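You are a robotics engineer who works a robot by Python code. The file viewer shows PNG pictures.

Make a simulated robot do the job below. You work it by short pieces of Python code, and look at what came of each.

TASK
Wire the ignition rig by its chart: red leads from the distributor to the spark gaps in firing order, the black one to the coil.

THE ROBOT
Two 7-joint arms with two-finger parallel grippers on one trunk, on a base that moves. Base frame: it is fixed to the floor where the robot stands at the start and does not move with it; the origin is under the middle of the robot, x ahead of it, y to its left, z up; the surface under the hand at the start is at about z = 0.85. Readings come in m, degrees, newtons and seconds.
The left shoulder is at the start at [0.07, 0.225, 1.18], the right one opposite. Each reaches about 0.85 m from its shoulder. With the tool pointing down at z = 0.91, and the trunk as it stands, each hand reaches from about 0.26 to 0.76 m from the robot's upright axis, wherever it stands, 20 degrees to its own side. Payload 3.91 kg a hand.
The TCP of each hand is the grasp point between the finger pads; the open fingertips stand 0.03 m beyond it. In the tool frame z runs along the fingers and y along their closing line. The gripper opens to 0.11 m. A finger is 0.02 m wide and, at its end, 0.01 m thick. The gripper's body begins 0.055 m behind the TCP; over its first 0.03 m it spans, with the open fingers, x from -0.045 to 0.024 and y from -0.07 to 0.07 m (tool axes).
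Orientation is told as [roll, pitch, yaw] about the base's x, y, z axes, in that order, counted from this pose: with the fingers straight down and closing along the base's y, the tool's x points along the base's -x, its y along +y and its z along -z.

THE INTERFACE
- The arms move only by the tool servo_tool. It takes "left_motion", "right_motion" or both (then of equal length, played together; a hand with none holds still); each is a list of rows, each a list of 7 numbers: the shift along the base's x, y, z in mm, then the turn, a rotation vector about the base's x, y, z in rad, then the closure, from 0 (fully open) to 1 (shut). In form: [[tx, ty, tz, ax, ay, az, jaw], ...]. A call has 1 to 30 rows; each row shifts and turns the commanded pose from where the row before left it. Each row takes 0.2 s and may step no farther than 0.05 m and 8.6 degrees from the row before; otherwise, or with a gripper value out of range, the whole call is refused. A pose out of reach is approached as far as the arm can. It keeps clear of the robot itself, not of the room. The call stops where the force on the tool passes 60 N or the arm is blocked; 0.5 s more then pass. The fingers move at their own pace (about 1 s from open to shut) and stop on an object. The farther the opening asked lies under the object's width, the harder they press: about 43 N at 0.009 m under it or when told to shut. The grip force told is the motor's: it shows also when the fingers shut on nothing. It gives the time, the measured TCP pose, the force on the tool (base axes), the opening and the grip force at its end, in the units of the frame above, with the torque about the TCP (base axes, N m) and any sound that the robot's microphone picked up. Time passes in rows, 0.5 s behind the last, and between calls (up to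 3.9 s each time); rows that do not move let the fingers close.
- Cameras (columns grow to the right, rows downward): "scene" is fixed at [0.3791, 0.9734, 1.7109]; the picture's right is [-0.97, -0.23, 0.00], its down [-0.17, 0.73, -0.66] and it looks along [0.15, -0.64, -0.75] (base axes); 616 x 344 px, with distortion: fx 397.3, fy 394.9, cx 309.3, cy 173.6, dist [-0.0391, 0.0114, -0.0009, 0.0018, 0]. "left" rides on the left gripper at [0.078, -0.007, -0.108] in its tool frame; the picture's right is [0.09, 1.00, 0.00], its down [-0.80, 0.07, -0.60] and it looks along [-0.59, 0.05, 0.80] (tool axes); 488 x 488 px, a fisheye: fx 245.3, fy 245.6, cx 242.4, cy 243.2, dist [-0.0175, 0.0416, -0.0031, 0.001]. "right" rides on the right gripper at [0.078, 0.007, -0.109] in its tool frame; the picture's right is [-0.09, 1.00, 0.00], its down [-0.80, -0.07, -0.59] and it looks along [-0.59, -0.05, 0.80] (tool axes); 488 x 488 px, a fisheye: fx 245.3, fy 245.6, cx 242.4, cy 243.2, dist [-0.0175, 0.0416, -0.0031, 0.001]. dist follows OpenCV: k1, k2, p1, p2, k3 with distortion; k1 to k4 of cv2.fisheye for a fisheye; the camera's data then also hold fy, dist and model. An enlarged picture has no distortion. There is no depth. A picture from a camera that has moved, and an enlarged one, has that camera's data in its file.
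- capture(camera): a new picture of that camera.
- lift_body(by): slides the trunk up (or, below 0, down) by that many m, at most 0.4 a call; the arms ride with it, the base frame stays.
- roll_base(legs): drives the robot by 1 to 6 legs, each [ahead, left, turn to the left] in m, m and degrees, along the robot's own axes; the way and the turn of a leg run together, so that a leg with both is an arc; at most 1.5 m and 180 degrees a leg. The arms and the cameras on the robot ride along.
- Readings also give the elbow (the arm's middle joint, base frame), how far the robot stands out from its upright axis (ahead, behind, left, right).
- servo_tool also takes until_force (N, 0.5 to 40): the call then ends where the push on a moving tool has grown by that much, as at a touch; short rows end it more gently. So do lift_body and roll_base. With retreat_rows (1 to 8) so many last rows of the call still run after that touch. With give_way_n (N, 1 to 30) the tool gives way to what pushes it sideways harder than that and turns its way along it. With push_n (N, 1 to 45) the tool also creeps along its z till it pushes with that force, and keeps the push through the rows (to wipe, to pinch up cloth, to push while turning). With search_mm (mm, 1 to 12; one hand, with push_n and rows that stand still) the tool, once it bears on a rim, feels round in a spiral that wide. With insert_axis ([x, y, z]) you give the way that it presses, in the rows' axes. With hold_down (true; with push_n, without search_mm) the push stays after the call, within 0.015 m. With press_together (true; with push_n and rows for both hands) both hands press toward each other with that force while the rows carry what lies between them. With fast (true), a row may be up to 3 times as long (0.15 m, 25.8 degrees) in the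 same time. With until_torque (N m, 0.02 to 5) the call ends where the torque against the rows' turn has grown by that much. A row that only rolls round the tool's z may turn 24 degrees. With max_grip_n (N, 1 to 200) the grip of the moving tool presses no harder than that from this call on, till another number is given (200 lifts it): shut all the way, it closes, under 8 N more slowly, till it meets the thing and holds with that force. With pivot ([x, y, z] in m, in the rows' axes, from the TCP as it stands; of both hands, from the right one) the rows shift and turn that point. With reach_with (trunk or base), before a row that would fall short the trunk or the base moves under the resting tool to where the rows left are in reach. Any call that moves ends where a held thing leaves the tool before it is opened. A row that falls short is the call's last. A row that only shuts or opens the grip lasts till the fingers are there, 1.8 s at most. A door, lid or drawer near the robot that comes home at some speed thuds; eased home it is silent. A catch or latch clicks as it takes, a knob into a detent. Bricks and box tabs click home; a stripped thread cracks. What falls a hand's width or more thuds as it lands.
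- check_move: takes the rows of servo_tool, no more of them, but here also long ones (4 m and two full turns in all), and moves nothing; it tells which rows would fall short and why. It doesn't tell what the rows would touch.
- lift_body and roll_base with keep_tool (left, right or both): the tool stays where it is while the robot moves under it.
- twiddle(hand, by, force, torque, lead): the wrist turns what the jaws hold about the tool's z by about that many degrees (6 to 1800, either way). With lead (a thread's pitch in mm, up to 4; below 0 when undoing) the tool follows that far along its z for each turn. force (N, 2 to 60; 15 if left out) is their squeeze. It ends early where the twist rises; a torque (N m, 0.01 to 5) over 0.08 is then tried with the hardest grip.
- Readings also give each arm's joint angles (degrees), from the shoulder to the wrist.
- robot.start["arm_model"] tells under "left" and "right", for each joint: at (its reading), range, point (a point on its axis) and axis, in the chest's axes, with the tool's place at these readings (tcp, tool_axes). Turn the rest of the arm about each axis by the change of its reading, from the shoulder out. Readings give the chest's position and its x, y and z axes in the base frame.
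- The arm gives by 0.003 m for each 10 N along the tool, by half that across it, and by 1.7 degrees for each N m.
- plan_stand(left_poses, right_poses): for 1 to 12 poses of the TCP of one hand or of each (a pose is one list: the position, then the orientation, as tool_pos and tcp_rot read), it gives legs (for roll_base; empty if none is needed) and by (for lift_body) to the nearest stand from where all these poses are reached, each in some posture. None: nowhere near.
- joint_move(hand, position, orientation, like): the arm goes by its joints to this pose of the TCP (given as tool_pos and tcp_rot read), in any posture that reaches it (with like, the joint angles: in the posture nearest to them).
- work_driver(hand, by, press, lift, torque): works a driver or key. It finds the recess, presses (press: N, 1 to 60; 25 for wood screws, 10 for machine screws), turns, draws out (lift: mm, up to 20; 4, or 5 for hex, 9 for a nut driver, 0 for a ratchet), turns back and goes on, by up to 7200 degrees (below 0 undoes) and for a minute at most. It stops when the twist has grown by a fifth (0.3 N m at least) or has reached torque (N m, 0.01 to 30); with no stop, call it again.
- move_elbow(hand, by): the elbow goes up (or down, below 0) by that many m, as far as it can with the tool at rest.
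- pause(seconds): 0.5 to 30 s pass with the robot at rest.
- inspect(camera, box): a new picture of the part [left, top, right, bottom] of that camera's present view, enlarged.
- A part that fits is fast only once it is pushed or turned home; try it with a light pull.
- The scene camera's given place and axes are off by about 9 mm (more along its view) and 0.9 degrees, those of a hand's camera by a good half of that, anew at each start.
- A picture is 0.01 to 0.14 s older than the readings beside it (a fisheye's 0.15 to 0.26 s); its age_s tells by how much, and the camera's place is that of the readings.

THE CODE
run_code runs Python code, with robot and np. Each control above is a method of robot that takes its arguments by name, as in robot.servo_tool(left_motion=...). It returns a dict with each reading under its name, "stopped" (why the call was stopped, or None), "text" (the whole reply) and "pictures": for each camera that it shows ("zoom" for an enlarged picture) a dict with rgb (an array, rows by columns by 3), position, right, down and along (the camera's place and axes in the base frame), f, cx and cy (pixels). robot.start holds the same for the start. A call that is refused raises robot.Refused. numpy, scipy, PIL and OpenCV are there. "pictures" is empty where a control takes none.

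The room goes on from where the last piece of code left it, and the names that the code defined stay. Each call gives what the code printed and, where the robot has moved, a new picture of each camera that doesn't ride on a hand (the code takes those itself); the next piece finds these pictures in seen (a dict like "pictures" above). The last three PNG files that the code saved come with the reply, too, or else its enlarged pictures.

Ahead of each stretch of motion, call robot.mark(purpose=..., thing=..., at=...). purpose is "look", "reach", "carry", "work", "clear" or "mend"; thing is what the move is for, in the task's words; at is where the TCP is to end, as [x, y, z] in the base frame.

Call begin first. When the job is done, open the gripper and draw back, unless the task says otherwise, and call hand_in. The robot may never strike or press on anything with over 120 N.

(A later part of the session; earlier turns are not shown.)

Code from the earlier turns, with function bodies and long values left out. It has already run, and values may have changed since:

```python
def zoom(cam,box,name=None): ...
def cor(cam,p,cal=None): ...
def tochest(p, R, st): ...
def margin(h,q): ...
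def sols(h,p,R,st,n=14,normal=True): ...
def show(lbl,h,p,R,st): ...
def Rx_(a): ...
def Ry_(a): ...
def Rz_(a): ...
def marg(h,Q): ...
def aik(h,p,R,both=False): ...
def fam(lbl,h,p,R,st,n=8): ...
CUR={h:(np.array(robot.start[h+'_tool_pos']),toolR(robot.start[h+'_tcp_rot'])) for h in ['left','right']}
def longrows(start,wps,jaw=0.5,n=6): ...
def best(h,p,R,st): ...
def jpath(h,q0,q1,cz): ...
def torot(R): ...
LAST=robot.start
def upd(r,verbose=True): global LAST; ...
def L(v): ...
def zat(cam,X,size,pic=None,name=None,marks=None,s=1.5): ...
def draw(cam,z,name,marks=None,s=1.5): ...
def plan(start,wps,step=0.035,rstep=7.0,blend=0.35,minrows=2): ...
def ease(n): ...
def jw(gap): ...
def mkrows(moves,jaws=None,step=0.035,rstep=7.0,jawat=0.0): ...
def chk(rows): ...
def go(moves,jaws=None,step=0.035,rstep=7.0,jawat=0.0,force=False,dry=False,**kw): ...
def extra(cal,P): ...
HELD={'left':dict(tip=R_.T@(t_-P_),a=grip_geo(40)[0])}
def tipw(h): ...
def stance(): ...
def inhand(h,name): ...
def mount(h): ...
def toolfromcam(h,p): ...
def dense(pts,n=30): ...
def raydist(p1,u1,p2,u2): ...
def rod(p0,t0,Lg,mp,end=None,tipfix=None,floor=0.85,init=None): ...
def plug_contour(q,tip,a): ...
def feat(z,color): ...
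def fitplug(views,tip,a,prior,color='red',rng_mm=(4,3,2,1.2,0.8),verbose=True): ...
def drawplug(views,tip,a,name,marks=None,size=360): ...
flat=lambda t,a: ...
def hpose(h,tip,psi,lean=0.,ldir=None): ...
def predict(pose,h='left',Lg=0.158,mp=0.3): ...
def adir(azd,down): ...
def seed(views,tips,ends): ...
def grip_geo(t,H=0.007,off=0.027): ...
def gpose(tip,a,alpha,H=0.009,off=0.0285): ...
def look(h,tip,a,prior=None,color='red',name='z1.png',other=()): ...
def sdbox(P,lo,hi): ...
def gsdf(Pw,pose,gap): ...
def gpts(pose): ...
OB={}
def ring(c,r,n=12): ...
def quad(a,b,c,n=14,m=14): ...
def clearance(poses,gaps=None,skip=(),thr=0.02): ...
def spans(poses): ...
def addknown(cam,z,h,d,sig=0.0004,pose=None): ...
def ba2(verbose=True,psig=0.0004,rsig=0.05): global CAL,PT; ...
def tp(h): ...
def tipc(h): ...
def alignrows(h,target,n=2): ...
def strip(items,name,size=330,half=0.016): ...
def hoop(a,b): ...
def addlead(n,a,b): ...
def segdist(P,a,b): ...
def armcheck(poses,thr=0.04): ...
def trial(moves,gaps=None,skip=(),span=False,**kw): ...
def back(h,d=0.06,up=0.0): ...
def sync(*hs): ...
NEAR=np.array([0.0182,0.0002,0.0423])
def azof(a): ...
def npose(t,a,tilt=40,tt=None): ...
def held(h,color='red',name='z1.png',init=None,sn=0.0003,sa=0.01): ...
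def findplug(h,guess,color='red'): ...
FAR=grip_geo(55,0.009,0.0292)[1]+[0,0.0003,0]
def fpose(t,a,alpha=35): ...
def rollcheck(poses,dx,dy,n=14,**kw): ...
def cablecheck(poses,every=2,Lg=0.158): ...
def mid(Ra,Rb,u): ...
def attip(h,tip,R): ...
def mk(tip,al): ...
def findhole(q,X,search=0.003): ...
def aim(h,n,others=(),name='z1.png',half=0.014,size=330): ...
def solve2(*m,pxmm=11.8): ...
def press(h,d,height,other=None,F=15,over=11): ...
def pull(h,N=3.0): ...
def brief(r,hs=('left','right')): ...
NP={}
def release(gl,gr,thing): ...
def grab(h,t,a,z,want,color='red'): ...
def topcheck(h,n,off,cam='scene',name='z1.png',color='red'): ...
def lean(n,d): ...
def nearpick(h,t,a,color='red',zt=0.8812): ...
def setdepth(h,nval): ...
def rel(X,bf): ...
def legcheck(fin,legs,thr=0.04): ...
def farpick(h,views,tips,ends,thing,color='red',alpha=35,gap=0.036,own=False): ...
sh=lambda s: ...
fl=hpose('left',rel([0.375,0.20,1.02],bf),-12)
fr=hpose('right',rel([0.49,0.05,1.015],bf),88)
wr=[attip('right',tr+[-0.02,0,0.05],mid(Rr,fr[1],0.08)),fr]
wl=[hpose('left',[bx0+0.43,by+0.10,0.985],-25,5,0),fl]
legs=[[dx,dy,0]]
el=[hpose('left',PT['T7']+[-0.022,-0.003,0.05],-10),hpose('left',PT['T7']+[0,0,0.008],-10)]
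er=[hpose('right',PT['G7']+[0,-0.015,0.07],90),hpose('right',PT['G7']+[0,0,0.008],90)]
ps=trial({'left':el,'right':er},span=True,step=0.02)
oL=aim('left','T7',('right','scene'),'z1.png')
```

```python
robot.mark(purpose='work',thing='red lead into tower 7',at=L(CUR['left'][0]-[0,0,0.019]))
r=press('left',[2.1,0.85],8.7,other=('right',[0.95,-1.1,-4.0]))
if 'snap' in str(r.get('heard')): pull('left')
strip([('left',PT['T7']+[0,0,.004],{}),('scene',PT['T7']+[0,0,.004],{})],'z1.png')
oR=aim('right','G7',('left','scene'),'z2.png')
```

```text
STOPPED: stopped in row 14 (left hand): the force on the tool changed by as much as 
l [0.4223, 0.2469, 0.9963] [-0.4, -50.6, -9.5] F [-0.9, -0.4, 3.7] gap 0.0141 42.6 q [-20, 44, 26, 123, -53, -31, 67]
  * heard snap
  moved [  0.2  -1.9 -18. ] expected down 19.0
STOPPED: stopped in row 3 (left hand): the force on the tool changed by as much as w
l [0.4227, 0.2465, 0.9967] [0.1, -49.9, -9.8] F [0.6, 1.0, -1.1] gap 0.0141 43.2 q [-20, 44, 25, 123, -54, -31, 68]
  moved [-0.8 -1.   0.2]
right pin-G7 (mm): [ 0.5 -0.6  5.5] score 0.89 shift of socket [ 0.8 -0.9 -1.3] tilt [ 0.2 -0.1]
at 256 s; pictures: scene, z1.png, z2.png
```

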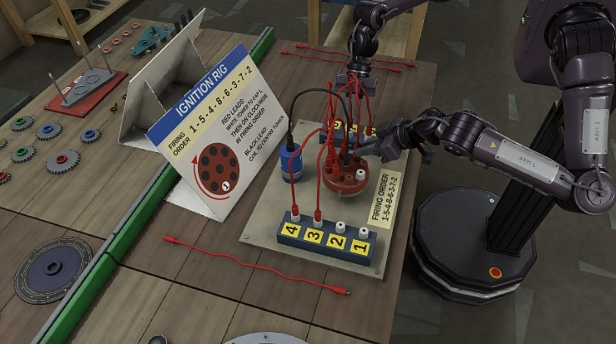

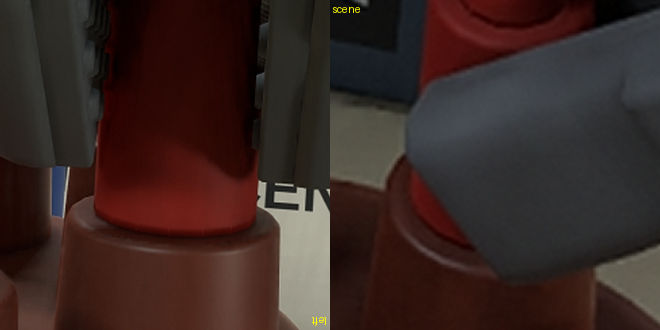

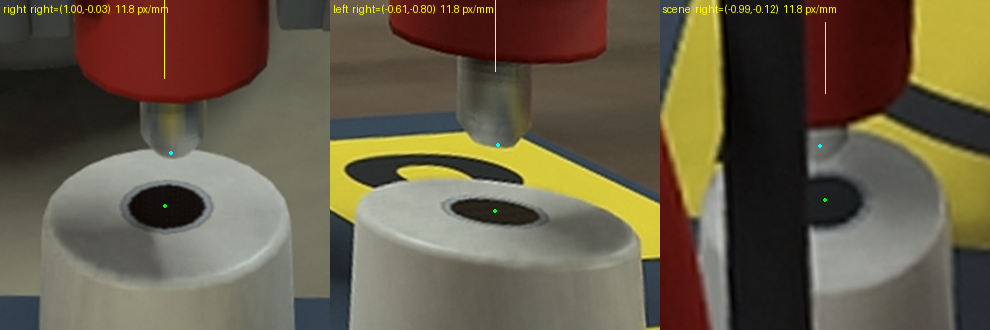

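```python
robot.mark(purpose='work',thing='red lead into gap 7',at=L(CUR['right'][0]-[0,0,0.015]))
r=press('right',[0.5,-0.25],5.2)
if 'snap' in str(r.get('heard')): pull('right')
strip([('right',PT['G7']+[0,0,.004],{}),('left',PT['G7']+[0,0,.004],{})],'z1.png')
addlead('7','T7','G7')
z=zoom('scene',[270,50,420,195]); draw('scene',z,'z2.png',{' '*i:p for i,p in enumerate(np.r_[OB['hoop7'][0][::2],OB['hoop6'][0][::2],OB['hoopK'][0][::2]])})
t,a=NP['F']
for bx,by_,hd in [(-0.025,-0.36,0),(-0.025,-0.33,-8),(-0.015,-0.33,-8),(-0.025,-0.30,-15)]:
    st=(bx,by_,hd,1.27); print(st,[int(best('left',*npose(t,a,tl_),st)[0]) for tl_ in(30,35,40)],int(best('right',*fpose([bx+0.72,-0.345,0.853],adir(-4,30)),st)[0]))
t,a=NP['G']
for bx,by_,hd in [(-0.025,-0.39,0),(-0.025,-0.36,0)]:
    st=(bx,by_,hd,1.27); print(st,[int(best('left',*npose(t,a,tl_),st)[0]) for tl_ in(30,35,40)],int(best('right',*fpose([bx+0.72,-0.40,0.853],adir(-4,30)),st)[0]))
```

```text
STOPPED: stopped in row 14 (right hand): the force on the tool changed by as much as
r [0.4833, 0.1007, 0.9644] [-0.7, -35.0, 90.6] F [0.7, -1.8, 0.6] gap 0.0144 42.7 q [78, -9, -84, 46, -59, 7, 51]
  * heard snap
  moved [ -1.1   1.  -15.1] expected down 15.5
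STOPPED: stopped in row 4 (right hand): the force on the tool changed by as much as 
r [0.4833, 0.1007, 0.9643] [-0.7, -35.0, 90.6] F [0.2, 0.2, -1.7] gap 0.0144 43.3 q [78, -9, -84, 46, -59, 7, 51]
  moved [ 0.  0. -0.]
(-0.025, -0.36, 0, 1.27) [14, 11, 0] 15
(-0.025, -0.33, -8, 1.27) [15, 15, 10] 4
(-0.015, -0.33, -8, 1.27) [13, 15, 11] 4
(-0.025, -0.3, -15, 1.27) [12, 13, 14] -1
(-0.025, -0.39, 0, 1.27) [13, 16, 13] 19
(-0.025, -0.36, 0, 1.27) [13, 13, 8] 24
at 260 s; pictures: scene, z1.png, z2.png
```

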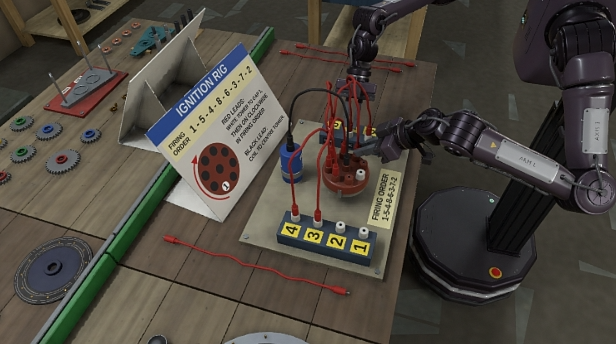

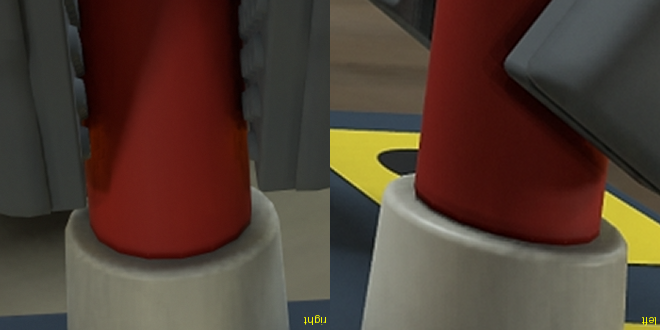

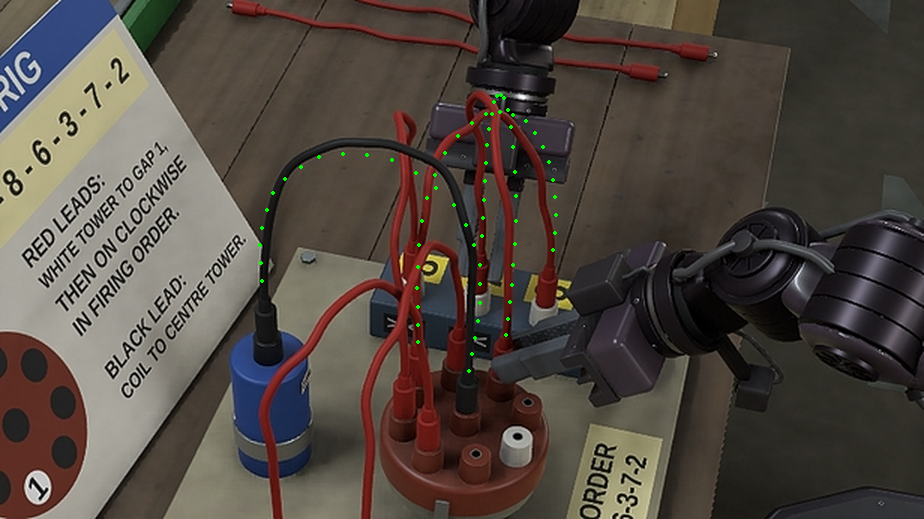

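```python
lean('7',[0.012,0,0])
sync(); bx0,by=stance()[:2]; t,a=NP['G']; bf=(-0.025,-0.385)
pp=npose(rel(t+[0,0,0.07],bf),a)
wr=[back('right',0.06),(np.array([0.49,-0.08,1.06]),hpose('right',[0,0,0],120,10)[1]),gpose([bx0+0.70,by-0.19,0.98],adir(-8,30),35)]
for w1,w2,w3 in [((0.40,0.33,0.99,-25,0),(0.39,0.22,0.975,-50,0),(0.385,0.03,0.96,-45,35)),((0.41,0.30,0.995,-35,0),None,(0.385,0.05,0.96,-45,30)),((0.41,0.28,0.995,-45,0),None,(0.385,0.05,0.96,-45,20))]:
    wl=[back('left',0.045)]+[hpose('left',[bx0+w[0],by+w[1],w[2]],w[3],w[4]) for w in(w1,w2,w3) if w]+[pp]
    ps=trial({'left':wl,'right':wr},gaps=dict(left=0.026,right=0.028),skip=[k for k in OB if k[:4] not in('hoop','char')])
```

```text
every row is in reach
  clear(n=25): r-hoop7 0 motor@0; l-hoop7 10 finger@0; r-hoop6 16 motor@0; r-hoop8 16 body@0; b-hands 90 @0
  arms: b-arms 70@22 {'l': [95, -4, -122, 68, -84, 53, 146], 'r': [107, 23, -124, 72, -56, 2, -31]}
  every row is in reach
  clear(n=25): r-hoop7 0 motor@0; l-hoop7 10 finger@0; r-hoop6 16 motor@0; r-hoop8 16 body@0; b-hands 90 @0
  arms: b-arms 72@23 {'l': [95, -4, -122, 68, -84, 53, 146], 'r': [107, 23, -124, 72, -56, 2, -31]}
  every row is in reach
  clear(n=27): r-hoop7 0 motor@0; l-hoop7 10 finger@0; r-hoop6 16 motor@0; r-hoop8 16 body@0; b-hands 90 @0
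  arms: b-arms 73@26 {'l': [95, -4, -122, 68, -84, 53, 146], 'r': [107, 23, -124, 72, -56, 2, -30]}
at 260 s; pictures: scene
```

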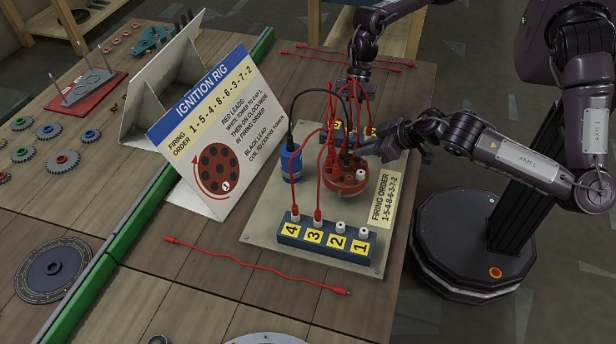

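```python
wl=[back('left',0.045)]+[hpose('left',[bx0+w[0],by+w[1],w[2]],w[3],w[4]) for w in((0.41,0.30,0.995,-35,0),(0.385,0.05,0.96,-45,30))]+[pp]
ps=mkrows({'left':wl,'right':wr})[1]; clearance({h:v[4:] for h,v in ps.items()},gaps=dict(left=0.03,right=0.03),thr=0.025)
release(0.026,0.028,'red lead of gap 7')
wl[0]=back('left',0.045); wr[0]=back('right',0.06)
robot.mark(purpose='reach',thing='red lead for gap 5, near plug',at=L(npose(t,a)[0]))
r=go({'left':wl,'right':wr},{'left':jw(0.034),'right':jw(0.032)},jawat=0.6)
assert np.linalg.norm(CUR['left'][0]-pp[0])<0.012
r=upd(robot.roll_base(legs=[[bf[0]-bx0,bf[1]-by,0.3]])); print(stance(),r['clock'])
zoom('scene',[260,50,430,210],'z2.png')
t,a,z=look('left',t,a,flat)
```

```text
clear(n=21): b-hands 98 @20
l [0.4219, 0.2464, 0.9965] [-0.1, -50.0, -9.5] F [-0.5, -0.1, 0.9] gap 0.0258 0.1 q [-20, 44, 25, 123, -54, -31, 68]
r [0.483, 0.1009, 0.9645] [-0.6, -35.0, 90.6] F [0.4, -0.7, 0.6] gap 0.0284 0.0 q [78, -9, -84, 46, -59, 7, 51]
  * left_mean force [-0.12, -0.77, -0.01]
  * right_mean force [0.48, 0.18, -0.22]
l [0.3129, -0.1007, 0.9502] [-0.1, 39.9, -5.9] F [0.3, -0.2, 0.3] gap 0.0342 0.0 q [96, -2, -120, 71, -83, 51, 148]
r [0.6071, -0.2912, 1.0182] [0.0, 24.6, 172.0] F [0.5, -0.3, -0.6] gap 0.0324 0.1 q [110, 22, -127, 74, -54, 4, -28]
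  err l [0.4 0.8 0.5] [-0.1 -0.1 -0.1]
  err r [ 1.7 -1.5  2. ] [0.1 0.4 0. ]
l [0.3513, -0.3771, 0.9501] [-0.1, 39.9, -5.6] F [-0.5, 0.8, 0.3] gap 0.0342 0.1 q [96, -2, -120, 71, -83, 51, 148]
r [0.6445, -0.5665, 1.0172] [0.0, 24.6, 172.3] F [-0.2, 0.0, -0.2] gap 0.0324 0.1 q [110, 22, -127, 74, -54, 4, -28]
(-0.0287, -0.3846, -0.1, 1.2666) 270.4
fit n 43 rms 0.67 tip [ 0.3106 -0.3786  0.8595] az 175.8 down 0.2
  in tool: tip [-27.1  -5.3  95.4] a [ 0.765 -0.023  0.644] | by cam: tip [-26.1  -3.8  95.7] alpha 49.7
at 270 s; pictures: scene, z2.png, z1.png
```

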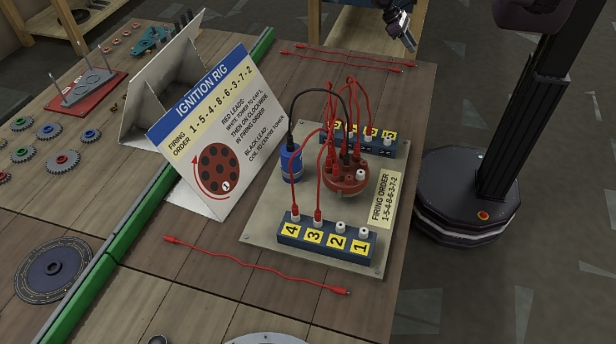

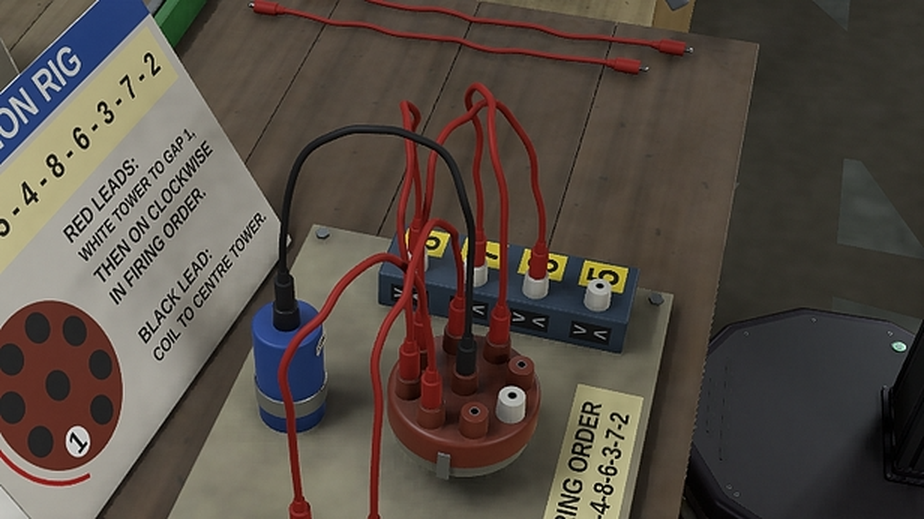

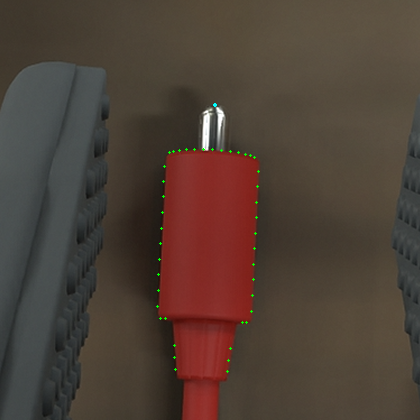

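```python
t,a,z=nearpick('left',t,a,zt=0.8808)
grab('left',t,a,z,NEAR+[0.0003,0,0.0003])
assert 0.013<LAST['left_finger_gap']<0.0155
sync(); p0,R0_=CUR['left']; yl=t[1]; bx0=stance()[0]
wl=[(p0+[-0.003,0.002,0.04],R0_),hpose('left',[bx0+0.355,yl+0.012,0.953],-33,15,2)]; predict(wl[-1])
wr=[gpose([bx0+0.70,yl-0.02,0.854+0.10],adir(-4,30),35)]
ps=trial({'left':wl,'right':wr})
robot.mark(purpose='carry',thing='red lead for gap 5',at=L(wl[-1][0]))
r=go({'left':wl,'right':wr})
d2,d1=findplug('right',np.array([bx0+0.715,yl-0.025,0.865]))
```

```text
dz by camera -69.3 by reading -69.3
l [0.353, -0.3802, 0.8792] [0.1, 39.9, -3.9] F [0.2, -0.5, -0.2] gap 0.0342 0.0 q [90, -7, -130, 64, -72, 53, 151]
  err l [ 1.4  1.6 -1. ] [ 0.1 -0.1  0.3]
fit n 43 rms 0.51 tip [ 0.3122 -0.3773  0.8586] az 175.9 down 0.0
  in tool: tip [18.2  0.  42.1] a [0.767 0.003 0.642] | by cam: tip [18.9  0.9 41.6] alpha 50.0
  before: tip [18.9  0.9 41.6] trim [0.4 0.6 0. ]
l [0.3524, -0.3793, 0.8794] [0.2, 40.0, -4.0] F [0.3, -0.5, -0.2] gap 0.0138 43.4 q [90, -7, -130, 64, -72, 53, 151]
  * left_mean force [0.11, -0.19, 0.37]
  * right_mean force [0.06, 0.01, -0.07]
left held: tip [19.5  0.3 41.8] alpha 49.9 side 0.0
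   -> free tip [ 0.686 -0.353  0.852] down 41 top 1.049
  every row is in reach
  clear(n=16): l-table 0 @0; b-hands 100 @2
  arms: b-arms 80@2 {'l': [95, 46, -110, 141, -46, -38, 141], 'r': [96, -1, -113, 52, -63, -3, -30]}
l [0.3164, -0.3513, 1.0002] [-10.7, -37.7, -25.3] F [-0.2, 0.5, -0.2] gap 0.0138 42.7 q [107, 40, -121, 144, -42, -39, 150]
r [0.6406, -0.3971, 0.9908] [0.3, 24.8, 176.1] F [0.7, 0.5, 0.5] gap 0.0324 0.0 q [102, -1, -122, 59, -58, 4, -22]
  err l [-4.8  3.3  2.7] [-0.3 -0.6  0.3]
  err r [-0.8 -1.9  0.6] [-0.3  0.2 -0. ]
at 278 s; pictures: scene, z1.png, z2.png, z3.png
```

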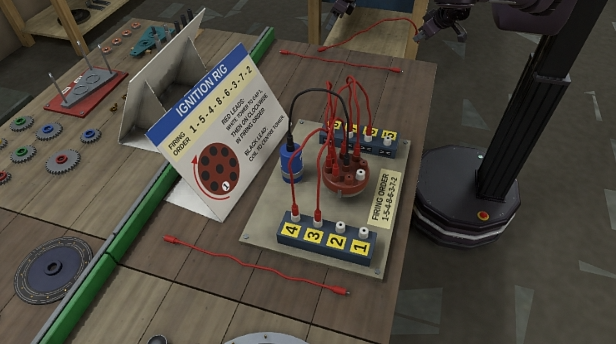

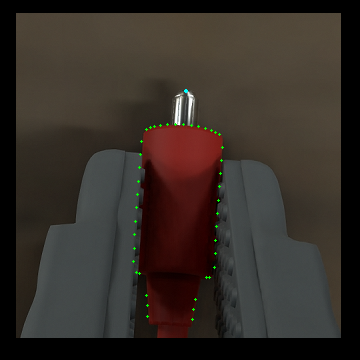

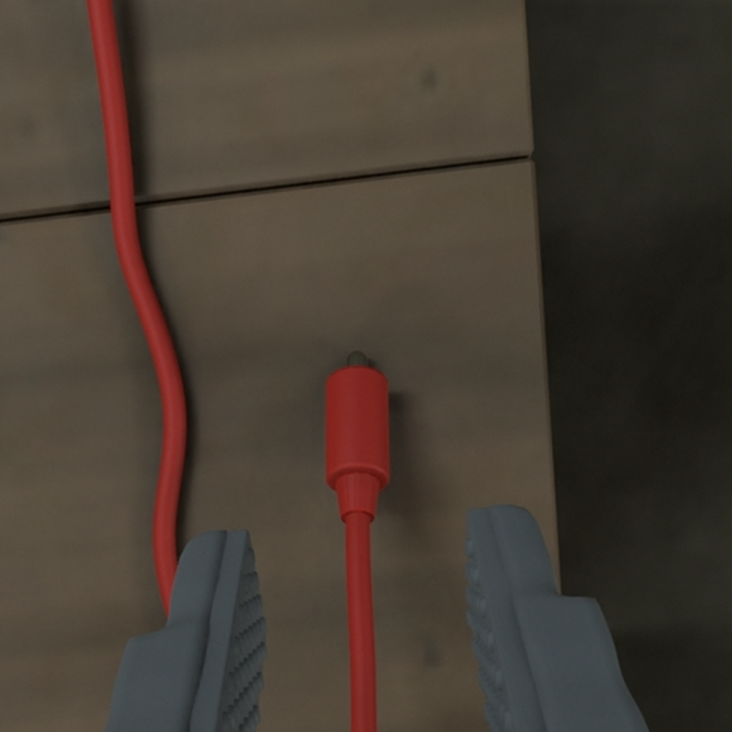

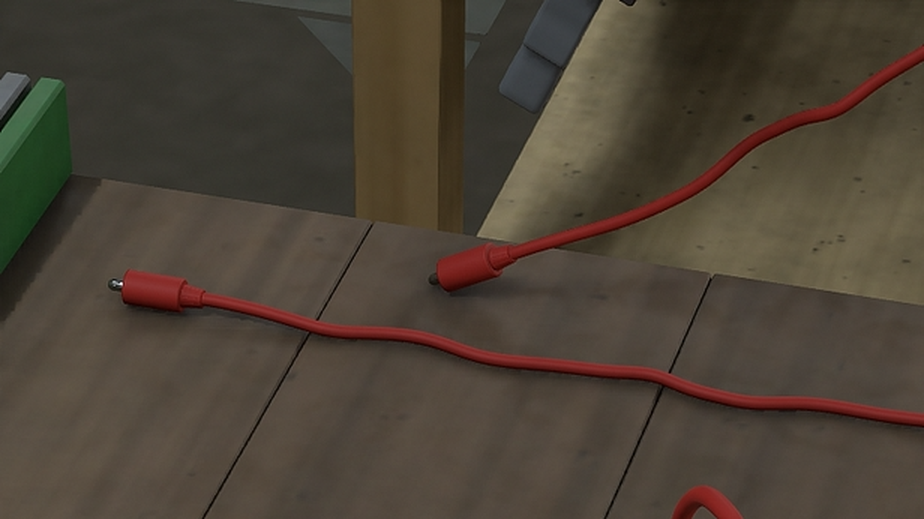

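```python
t,a,z=farpick('right',[cor('scene',d1),cor('right',d2)],[(430,281),(357,353)],[(512,254),(357,518)],'red lead for gap 5, far plug',gap=0.033)
```

```text
fit n 84 rms 0.67 tip [ 0.7021 -0.4031  0.8525] az -7.8 down 29.4
  every row is in reach
  clear(n=6): r-table 7 @5; b-hands 189 @2
  arms: b-arms 118@5 {'r': [81, -16, -126, 20, -53, 7, -33]}
r [0.6705, -0.3963, 0.8909] [-0.1, 25.8, 172.6] F [0.1, 0.5, 0.1] gap 0.0324 0.0 q [86, -11, -128, 34, -51, 5, -26]
  err r [-1.   2.3  2.2] [ 0.1 -0.2  0.5]
fit n 43 rms 0.63 tip [ 0.7    -0.4017  0.8535] az -7.7 down 28.4
  in tool: tip [10.7  1.6 46.7] a [0.585 0.005 0.811] | by cam: tip [10.9 -0.2 46.4] alpha 35.9
at 279 s; pictures: scene, z1.png
```

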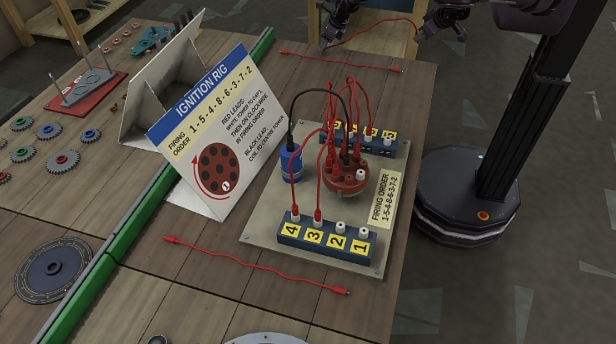

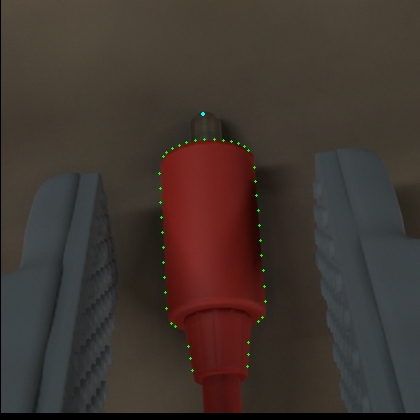

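```python
grab('right',t,a,z,FAR)
sync(); pr,Rr=CUR['right']; tr=pr+Rr@HELD['right']['tip']; bx0,by=stance()[:2]
for psi in(-30,-15,0):
    print(psi,end=''); clearance({'left':[hpose('left',PT['T5']+[0,0,z_],psi) for z_ in(-0.01,0.01,0.04)]},gaps=dict(left=0.026),skip=('T5',),thr=0.016)
bf=(-0.075,-0.03); dx=bf[0]-bx0; dy=bf[1]-by
fl=hpose('left',rel([0.372,0.29,1.005],bf),-22); fr=hpose('right',rel([0.36,0.085,0.985],bf),68)
wr=[attip('right',tr+[-0.02,0,0.05],mid(Rr,fr[1],0.08)),attip('right',[0.53,by+0.02,0.965],mid(Rr,fr[1],0.6)),fr]; wl=[hpose('left',[bx0+0.41,by+0.12,0.98],-35,8,0),fl]
ps=trial({'left':wl,'right':wr},span=True); cablecheck(ps)
legs=[[dx,dy,0]]
rp=legcheck({'left':fl,'right':fr},legs,0.03); cablecheck(rp,2)
el=[hpose('left',PT['T5']+[-0.02,0,0.032],-16),hpose('left',PT['T5']+[0,0,0.008],-15)]; er=[hpose('right',PT['G5']+[0,-0.01,0.035],68),hpose('right',PT['G5']+[0,0,0.008],68)]
sv_=dict(CUR); CUR.update({h:rp[h][-1] for h in rp}); ps2=mkrows({'left':el,'right':er},step=0.02)[1]; clearance(ps2); cablecheck(ps2,1); spans(ps2); CUR.update(sv_)
print(sh(chk(mkrows({'left':wl+[hpose('left',rel(PT['T5']-[0,0,0.015],bf),-15)],'right':wr+[hpose('right',rel(PT['G5']-[0,0,0.015],bf),68)]})[0])))
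```

```text
before: tip [10.9 -0.2 46.4] trim [-0.4  0.5  0.3]
r [0.6701, -0.3964, 0.8907] [0.0, 25.7, 172.6] F [0.6, 0.7, -0.5] gap 0.0146 43.4 q [86, -11, -128, 34, -51, 5, -26]
  * left_mean force [0.1, 0.03, -0.38]
  * right_mean force [0.04, -0.22, -0.14]
right held: tip [11.4  0.2 47. ] alpha 35.9 side -0.2
-30  clear(n=3): l-T1 6 tip@0; l-plugT4 12 tip@0; b-hands 642 @0
-15  clear(n=3): l-T1 8 tip@0; l-plugTC 12 tip@0; b-hands 629 @0
0  clear(n=3): l-plugTC 11 tip@0; l-T1 11 tip@0; l-relTC 15 tip@1; b-hands 611 @0
  every row is in reach
  clear(n=20): r-table 8 @0; b-hands 150 @16
  arms: b-arms 124@0 {'l': [95, 111, -105, 135, -33, -7, 84], 'r': [77, 24, -80, 109, -62, -17, 99]}
  span [0.35 0.31 0.27 0.24 0.21 0.2  0.2  0.19 0.19 0.2 ]
  cable: right -6@6
  clear(n=17): l-hoop6 18 tip@8; b-hands 155 @0
  cable: right 17@16
  clear(n=8): l-relT4 18 tip@7; l-relTC 19 tip@7; l-plugT4 19 tip@7; l-plugTC 19 tip@7; b-hands 148 @7
  cable: hoopK 23@7; right 17@2
  span [0.21 0.21 0.22 0.22]
ok
at 281 s; pictures: scene, z1.png
```

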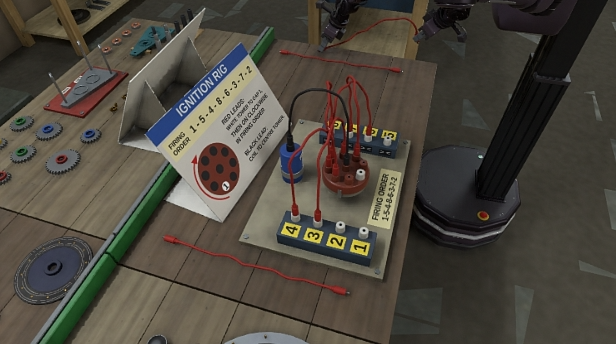

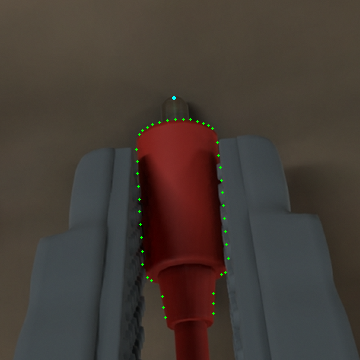

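```python
legs=[[dx,0.11,0],[0,dy-0.11,0]]
robot.mark(purpose='carry',thing='red lead to tower 5 and gap 5',at=L(el[-1][0]))
r=go({'left':wl,'right':wr})
assert np.linalg.norm(CUR['right'][0]-fr[0])<0.012 and np.linalg.norm(CUR['left'][0]-fl[0])<0.012
r=upd(robot.roll_base(legs=legs)); print(stance())
sync(); ps=trial({'left':el,'right':er},step=0.02); cablecheck(ps)
r=go({'left':el,'right':er},step=0.02)
oL=aim('left','T5',('right','scene'),'z1.png'); oR=aim('right','G5',('left','scene'),'z2.png')
zoom('scene',[280,50,440,210],'z3.png');
```

```text
l [0.4, -0.058, 1.0457] [-0.3, -49.9, -21.8] F [-0.4, 0.6, -0.7] gap 0.0138 42.5 q [91, 112, -104, 136, -31, -7, 84]
r [0.4019, -0.2869, 1.0284] [0.2, -35.8, 67.9] F [-0.8, 0.4, -0.8] gap 0.0146 42.9 q [75, 24, -79, 110, -63, -19, 98]
  err l [-0.2 -0.4 -1.1] [-0.2  0.1 -0. ]
  err r [ 2.2 -0.2 -1.4] [-0.1  0.   0. ]
l [0.3542, 0.292, 1.0452] [-0.4, -49.8, -21.6] F [0.2, 0.6, -0.6] gap 0.0138 43.1 q [91, 112, -104, 136, -31, -7, 84]
r [0.3556, 0.0624, 1.0289] [0.2, -35.8, 68.0] F [0.1, 0.1, 0.1] gap 0.0146 43.1 q [75, 24, -79, 110, -63, -19, 98]
(-0.0748, -0.0382, 0.1, 1.2684)
  every row is in reach
  clear(n=8): l-relT4 18 tip@7; l-relTC 19 tip@7; l-plugT4 19 tip@7; l-plugTC 19 tip@7; b-hands 148 @7
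  arms: b-arms 213@7 {'l': [86, 95, -104, 118, -24, -10, 88], 'r': [73, 15, -85, 98, -56, -21, 92]}
  cable: hoopK 23@7; right 17@0
l [0.432, 0.3295, 1.0156] [0.0, -50.0, -14.9] F [-0.1, -0.2, 0.3] gap 0.0138 42.5 q [88, 97, -106, 120, -24, -11, 88]
r [0.363, 0.1056, 0.9852] [0.1, -36.2, 67.9] F [0.8, 0.2, -0.5] gap 0.0146 43.1 q [71, 17, -83, 101, -57, -23, 92]
  err l [ 1.1  0.8 -0.4] [-0.  -0.1  0.1]
  err r [-2.  -1.1  1.3] [ 0.2 -0.2 -0. ]
left pin-T5 (mm): [ 1.  -1.3  9.6] score 0.91 shift of socket [-0.4 -0.  -0.9] tilt [-0.1 -0. ]
right pin-G5 (mm): [-0.7 -0.5 10.1] score 0.89 shift of socket [ 0.8 -0.2  0.1] tilt [0.2 0.3]
at 291 s; pictures: scene, z1.png, z2.png, z3.png
```

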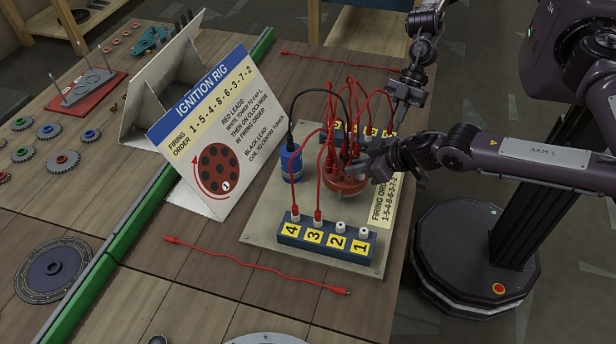

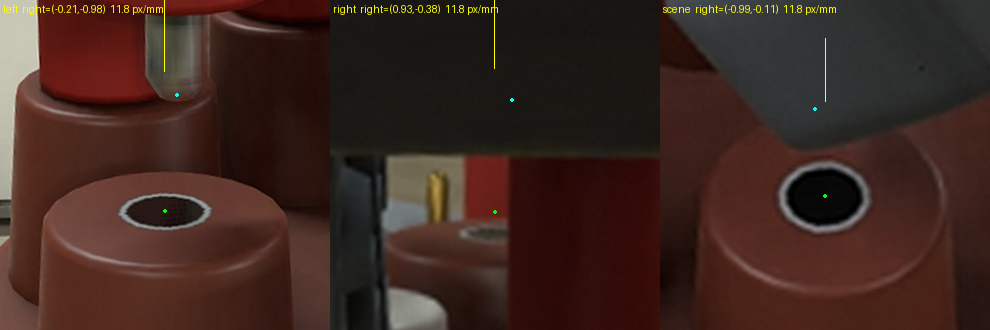

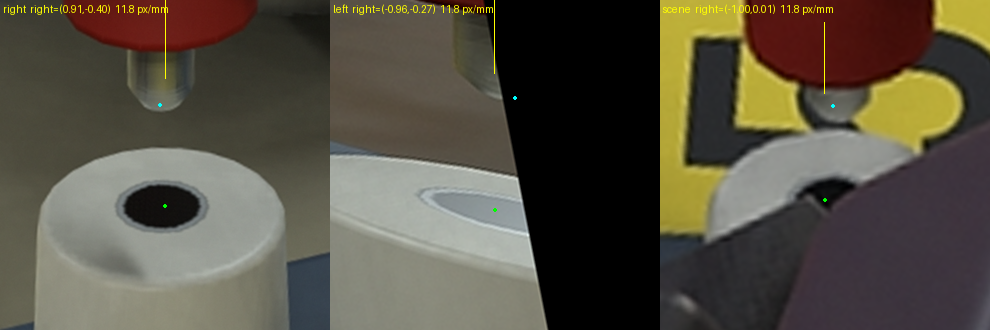

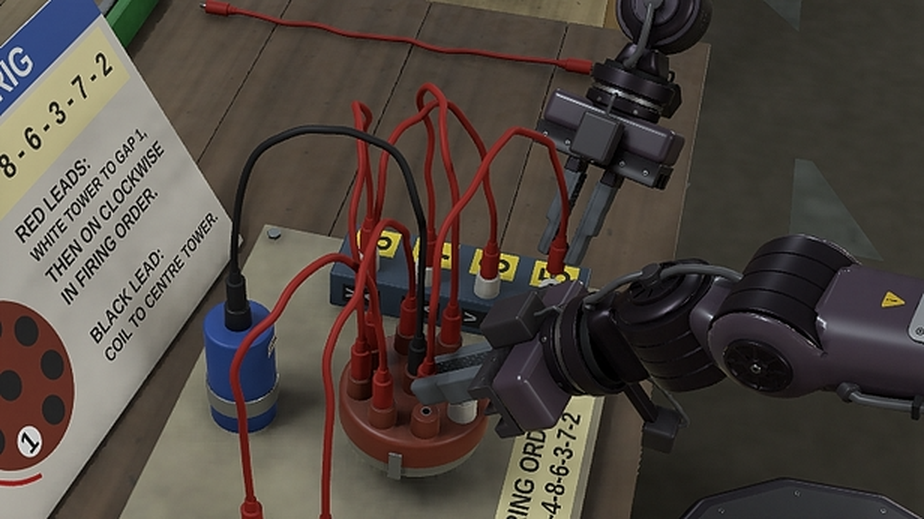

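```python
topcheck('left','T5',oL[0])
```

```text
score 0.91 [-0.3 -0.1  0.1]
at 291 s; pictures: z1.png
```

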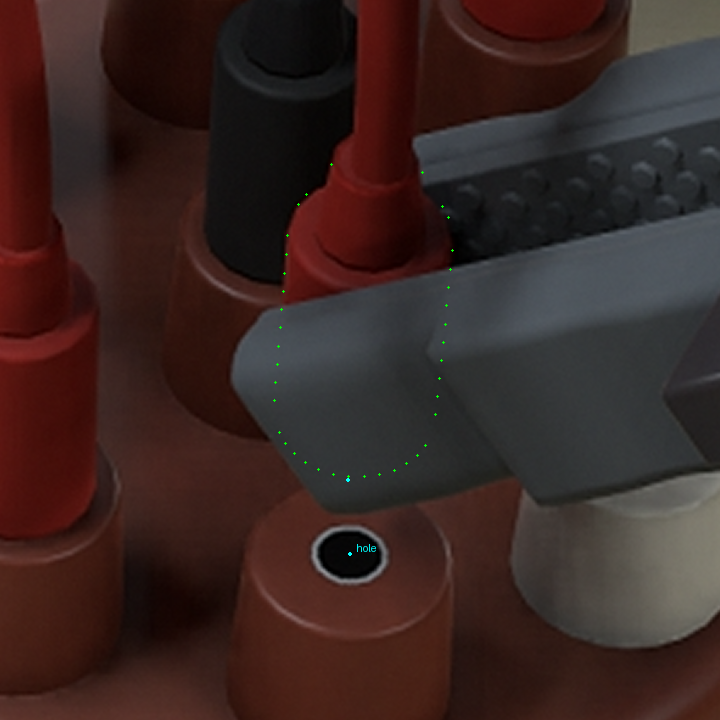

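```python
robot.mark(purpose='work',thing='red lead into tower 5',at=L(CUR['left'][0]-[0,0,0.019]))
r=press('left',[1.0,-1.25],9.3,other=('right',[0.6,0.8,-5.0]))
if 'snap' in str(r.get('heard')): pull('left')
strip([('left',PT['T5']+[0,0,.004],{}),('scene',PT['T5']+[0,0,.004],{})],'z1.png')
oR=aim('right','G5',('left','scene'),'z2.png')
```

```text
STOPPED: stopped in row 13 (left hand): the force on the tool changed by as much as 
l [0.4302, 0.3303, 0.9973] [-0.1, -50.8, -14.7] F [1.2, 2.1, 1.4] gap 0.0138 43.2 q [86, 96, -108, 119, -18, -11, 86]
  * heard snap
  moved [ -1.    1.7 -19.6] expected down 19.6
STOPPED: stopped in row 3 (left hand): the force on the tool changed by as much as w
l [0.4303, 0.3301, 0.9975] [0.2, -50.4, -14.9] F [1.2, 1.2, -1.5] gap 0.0138 43.0 q [86, 96, -108, 120, -19, -12, 86]
  moved [ 0.4 -0.1  1.2]
right pin-G5 (mm): [-0.6  0.8  5.2] score 0.88 shift of socket [ 0.7 -0.8 -0.7] tilt [0.2 0.2]
at 295 s; pictures: scene, z1.png, z2.png
```

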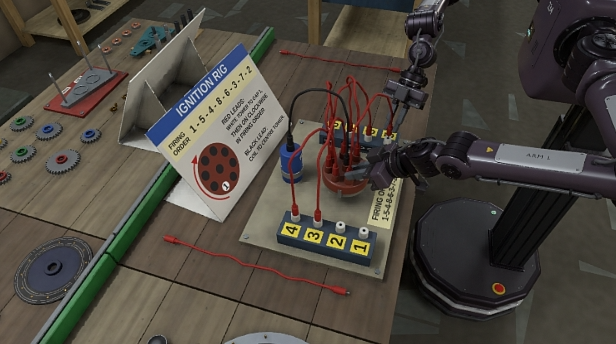

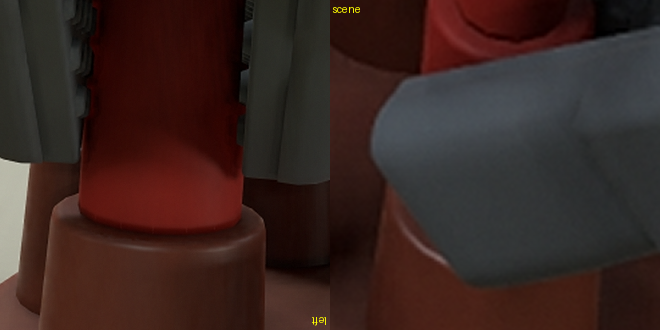

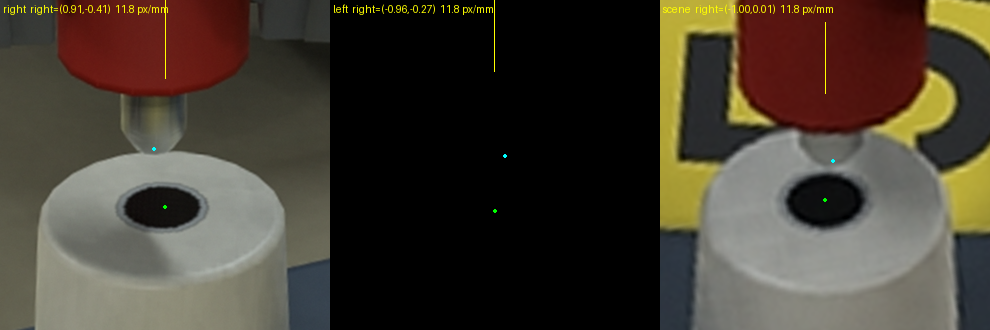

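```python
import inspect as _i
robot.mark(purpose='work',thing='red lead of gap 5',at=L(CUR['right'][0]-[0,0,0.015]))
r=press('right',[-0.6,0.45],5.0)
print(r['text'][-300:])
```

```text
STOPPED: stopped in row 13 (right hand): the force on the tool changed by as much as
r [0.3653, 0.1062, 0.9654] [0.2, -36.5, 68.0] F [-0.5, -0.3, 0.0] gap 0.0146 42.7 q [69, 17, -84, 99, -54, -24, 89]
  * heard snap
  moved [ -0.2  -0.8 -15.3] expected down 15.3
chest position: [-0.071, -0.035, 1.2689]
chest axes: [[1.0, -0.0009, -0.0034], [0.0009, 1.0, -0.0014], [0.0034, 0.0014, 1.0]]
heard: snap
stopped in row 13 (right hand): the force on the tool changed by as much as was asked; the commanded pose now lies on the row's line, as far along as the tool got
at 298 s; pictures: scene
```

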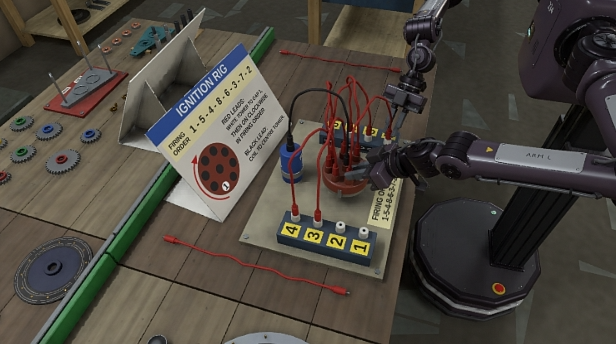

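```python
r=pull('right')
strip([('right',PT['G5']+[0,0,0.006],{'h':PT['G5']}),('scene',PT['G5']+[0,0,0.006],{'h':PT['G5']}),('left',PT['T5']+[0,0,0.006],{'h':PT['T5']})],'z1.png')
```

```text
STOPPED: stopped in row 3 (right hand): the force on the tool changed by as much as 
r [0.3654, 0.1063, 0.9655] [0.3, -36.3, 67.9] F [-1.2, 0.7, -0.6] gap 0.0146 43.2 q [69, 17, -84, 99, -54, -24, 89]
  moved [ 2.   1.3 -0. ]
at 299 s; pictures: scene, z1.png
```

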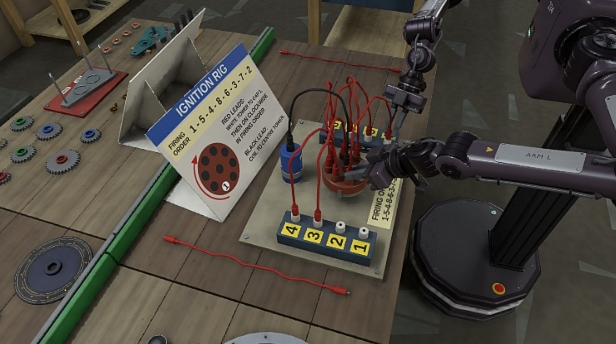

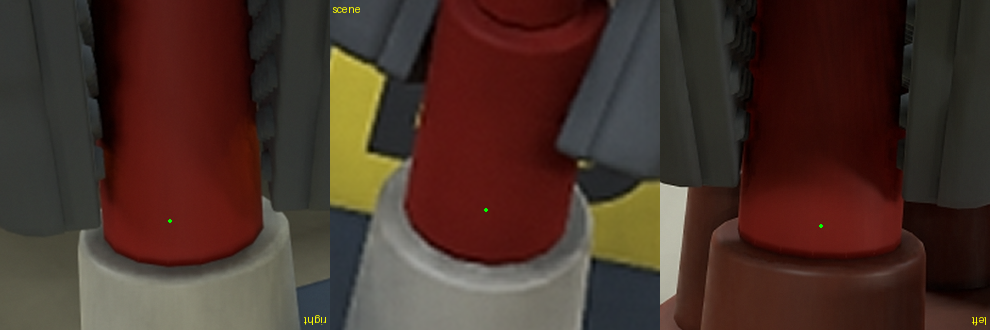

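```python
addlead('5','T5','G5'); lean('5',[0.015,0,0])
print(NP); print(NEAR,FAR, bx0,by)
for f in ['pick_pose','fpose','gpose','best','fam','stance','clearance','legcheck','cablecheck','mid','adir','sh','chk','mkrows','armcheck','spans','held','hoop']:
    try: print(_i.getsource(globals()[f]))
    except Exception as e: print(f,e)
print({k:(len(v[0]),v[1]) for k,v in OB.items()})
```

```text
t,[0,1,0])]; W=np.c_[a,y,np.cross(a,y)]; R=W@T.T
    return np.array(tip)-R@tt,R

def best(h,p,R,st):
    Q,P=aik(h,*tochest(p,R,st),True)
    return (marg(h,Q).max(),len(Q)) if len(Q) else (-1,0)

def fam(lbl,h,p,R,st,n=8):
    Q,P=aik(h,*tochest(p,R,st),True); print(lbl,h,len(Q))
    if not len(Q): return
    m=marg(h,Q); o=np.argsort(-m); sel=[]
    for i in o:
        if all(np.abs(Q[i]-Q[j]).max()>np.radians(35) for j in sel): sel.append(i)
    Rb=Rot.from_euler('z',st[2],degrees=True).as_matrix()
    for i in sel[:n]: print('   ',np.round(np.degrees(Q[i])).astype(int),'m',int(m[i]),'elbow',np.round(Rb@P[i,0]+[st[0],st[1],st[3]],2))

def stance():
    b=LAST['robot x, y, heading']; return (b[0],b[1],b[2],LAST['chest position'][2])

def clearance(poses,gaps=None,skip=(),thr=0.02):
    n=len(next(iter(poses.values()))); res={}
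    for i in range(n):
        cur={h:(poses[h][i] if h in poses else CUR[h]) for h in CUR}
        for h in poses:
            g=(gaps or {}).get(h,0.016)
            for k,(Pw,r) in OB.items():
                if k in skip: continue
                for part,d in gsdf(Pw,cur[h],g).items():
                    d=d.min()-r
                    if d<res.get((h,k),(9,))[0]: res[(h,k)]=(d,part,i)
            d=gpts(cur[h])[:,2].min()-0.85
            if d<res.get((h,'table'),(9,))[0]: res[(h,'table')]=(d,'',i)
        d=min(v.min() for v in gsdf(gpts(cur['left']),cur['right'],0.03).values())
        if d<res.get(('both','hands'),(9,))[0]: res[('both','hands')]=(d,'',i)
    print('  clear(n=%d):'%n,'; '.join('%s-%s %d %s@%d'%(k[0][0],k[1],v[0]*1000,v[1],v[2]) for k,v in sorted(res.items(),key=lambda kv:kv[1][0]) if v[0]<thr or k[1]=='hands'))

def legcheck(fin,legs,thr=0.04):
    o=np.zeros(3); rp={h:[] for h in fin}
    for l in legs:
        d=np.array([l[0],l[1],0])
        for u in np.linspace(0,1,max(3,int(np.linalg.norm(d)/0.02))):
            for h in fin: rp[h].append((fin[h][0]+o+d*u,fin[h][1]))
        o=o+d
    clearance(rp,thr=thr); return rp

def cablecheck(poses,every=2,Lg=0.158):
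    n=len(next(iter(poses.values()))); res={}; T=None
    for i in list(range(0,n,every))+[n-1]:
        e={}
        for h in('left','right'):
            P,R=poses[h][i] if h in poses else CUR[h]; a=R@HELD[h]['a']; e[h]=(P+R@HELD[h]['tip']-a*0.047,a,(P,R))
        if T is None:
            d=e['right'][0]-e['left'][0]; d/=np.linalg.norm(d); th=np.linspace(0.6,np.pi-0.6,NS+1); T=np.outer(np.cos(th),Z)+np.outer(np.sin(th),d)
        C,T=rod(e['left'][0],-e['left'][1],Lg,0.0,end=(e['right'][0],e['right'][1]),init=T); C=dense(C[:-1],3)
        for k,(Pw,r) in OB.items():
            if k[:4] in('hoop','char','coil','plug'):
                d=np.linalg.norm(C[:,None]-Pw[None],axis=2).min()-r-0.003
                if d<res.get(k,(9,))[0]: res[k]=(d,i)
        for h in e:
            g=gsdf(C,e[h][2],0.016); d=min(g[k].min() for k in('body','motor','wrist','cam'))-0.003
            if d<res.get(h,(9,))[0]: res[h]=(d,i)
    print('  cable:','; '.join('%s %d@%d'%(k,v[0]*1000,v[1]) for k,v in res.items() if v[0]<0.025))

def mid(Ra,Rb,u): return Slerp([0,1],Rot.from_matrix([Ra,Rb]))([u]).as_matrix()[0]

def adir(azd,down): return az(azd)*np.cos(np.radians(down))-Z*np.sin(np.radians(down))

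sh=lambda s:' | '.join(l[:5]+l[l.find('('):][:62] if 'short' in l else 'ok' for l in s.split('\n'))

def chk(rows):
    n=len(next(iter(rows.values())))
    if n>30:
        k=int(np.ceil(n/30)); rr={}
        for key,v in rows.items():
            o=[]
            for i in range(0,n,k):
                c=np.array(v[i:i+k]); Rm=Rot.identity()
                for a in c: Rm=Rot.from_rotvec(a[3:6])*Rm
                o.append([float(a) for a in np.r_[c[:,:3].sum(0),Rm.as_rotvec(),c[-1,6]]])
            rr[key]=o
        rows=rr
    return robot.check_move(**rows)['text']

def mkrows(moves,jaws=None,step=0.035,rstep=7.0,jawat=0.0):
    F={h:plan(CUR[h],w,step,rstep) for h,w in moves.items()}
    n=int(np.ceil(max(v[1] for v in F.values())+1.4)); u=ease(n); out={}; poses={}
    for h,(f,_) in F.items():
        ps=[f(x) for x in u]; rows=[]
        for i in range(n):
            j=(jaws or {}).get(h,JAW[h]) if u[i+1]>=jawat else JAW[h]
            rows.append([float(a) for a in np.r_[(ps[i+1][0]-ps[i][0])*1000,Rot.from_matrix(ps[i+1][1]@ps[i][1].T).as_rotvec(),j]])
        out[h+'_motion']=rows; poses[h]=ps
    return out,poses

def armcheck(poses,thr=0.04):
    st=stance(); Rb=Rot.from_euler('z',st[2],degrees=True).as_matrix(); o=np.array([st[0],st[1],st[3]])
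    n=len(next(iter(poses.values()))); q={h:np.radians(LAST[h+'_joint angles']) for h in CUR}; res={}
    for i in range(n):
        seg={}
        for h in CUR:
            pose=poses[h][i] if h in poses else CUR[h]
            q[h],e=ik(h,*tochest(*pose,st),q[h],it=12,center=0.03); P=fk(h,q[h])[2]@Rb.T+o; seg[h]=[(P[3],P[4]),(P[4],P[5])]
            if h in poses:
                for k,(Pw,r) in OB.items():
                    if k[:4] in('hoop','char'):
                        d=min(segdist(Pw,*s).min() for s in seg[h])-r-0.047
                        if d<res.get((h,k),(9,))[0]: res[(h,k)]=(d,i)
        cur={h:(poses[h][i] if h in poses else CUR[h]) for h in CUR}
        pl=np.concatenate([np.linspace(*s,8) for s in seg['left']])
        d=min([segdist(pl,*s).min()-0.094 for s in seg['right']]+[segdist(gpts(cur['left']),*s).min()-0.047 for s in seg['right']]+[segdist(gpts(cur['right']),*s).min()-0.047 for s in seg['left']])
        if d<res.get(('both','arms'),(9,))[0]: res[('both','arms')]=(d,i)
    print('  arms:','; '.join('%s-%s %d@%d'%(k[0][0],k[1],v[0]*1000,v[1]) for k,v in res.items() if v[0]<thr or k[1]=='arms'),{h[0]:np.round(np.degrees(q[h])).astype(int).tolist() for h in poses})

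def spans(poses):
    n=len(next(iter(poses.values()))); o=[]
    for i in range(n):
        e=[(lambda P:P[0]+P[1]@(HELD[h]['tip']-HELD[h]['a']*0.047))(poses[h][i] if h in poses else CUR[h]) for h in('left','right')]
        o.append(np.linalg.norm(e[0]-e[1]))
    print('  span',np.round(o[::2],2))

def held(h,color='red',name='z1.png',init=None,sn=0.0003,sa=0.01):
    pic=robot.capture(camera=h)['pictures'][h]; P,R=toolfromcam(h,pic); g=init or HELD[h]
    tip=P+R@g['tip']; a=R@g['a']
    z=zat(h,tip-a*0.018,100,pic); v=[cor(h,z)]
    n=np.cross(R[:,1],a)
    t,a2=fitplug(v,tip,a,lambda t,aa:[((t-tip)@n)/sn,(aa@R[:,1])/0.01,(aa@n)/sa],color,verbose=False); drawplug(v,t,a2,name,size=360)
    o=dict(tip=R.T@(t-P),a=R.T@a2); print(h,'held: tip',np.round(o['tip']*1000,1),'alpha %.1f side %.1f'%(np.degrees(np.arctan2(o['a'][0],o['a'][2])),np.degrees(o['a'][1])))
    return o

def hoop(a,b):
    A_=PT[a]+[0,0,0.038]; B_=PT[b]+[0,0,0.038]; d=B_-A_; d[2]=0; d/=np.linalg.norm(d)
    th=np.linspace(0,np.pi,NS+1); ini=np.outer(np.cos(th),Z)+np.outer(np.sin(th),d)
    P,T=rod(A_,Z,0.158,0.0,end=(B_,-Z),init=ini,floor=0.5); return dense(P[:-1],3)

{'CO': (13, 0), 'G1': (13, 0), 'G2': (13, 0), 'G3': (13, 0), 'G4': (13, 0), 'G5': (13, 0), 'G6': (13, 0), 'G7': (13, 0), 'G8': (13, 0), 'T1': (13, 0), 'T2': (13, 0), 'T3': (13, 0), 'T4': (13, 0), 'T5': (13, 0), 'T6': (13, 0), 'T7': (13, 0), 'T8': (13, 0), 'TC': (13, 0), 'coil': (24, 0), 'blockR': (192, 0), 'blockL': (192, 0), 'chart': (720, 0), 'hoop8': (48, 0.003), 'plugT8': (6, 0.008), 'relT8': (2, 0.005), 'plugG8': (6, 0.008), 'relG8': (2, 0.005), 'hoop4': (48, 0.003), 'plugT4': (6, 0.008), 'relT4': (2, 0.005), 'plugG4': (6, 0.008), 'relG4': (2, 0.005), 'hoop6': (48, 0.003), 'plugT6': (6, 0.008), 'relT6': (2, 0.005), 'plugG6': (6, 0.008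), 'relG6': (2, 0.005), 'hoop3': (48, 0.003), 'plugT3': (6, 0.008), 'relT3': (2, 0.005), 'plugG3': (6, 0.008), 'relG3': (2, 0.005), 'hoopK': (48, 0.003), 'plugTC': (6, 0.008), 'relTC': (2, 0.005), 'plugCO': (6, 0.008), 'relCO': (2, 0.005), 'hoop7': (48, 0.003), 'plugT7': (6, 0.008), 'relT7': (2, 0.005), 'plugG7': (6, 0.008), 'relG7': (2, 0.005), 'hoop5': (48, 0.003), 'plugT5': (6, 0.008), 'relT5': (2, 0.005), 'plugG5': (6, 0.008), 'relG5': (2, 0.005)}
at 299 s; pictures: none, as the robot has not moved
```

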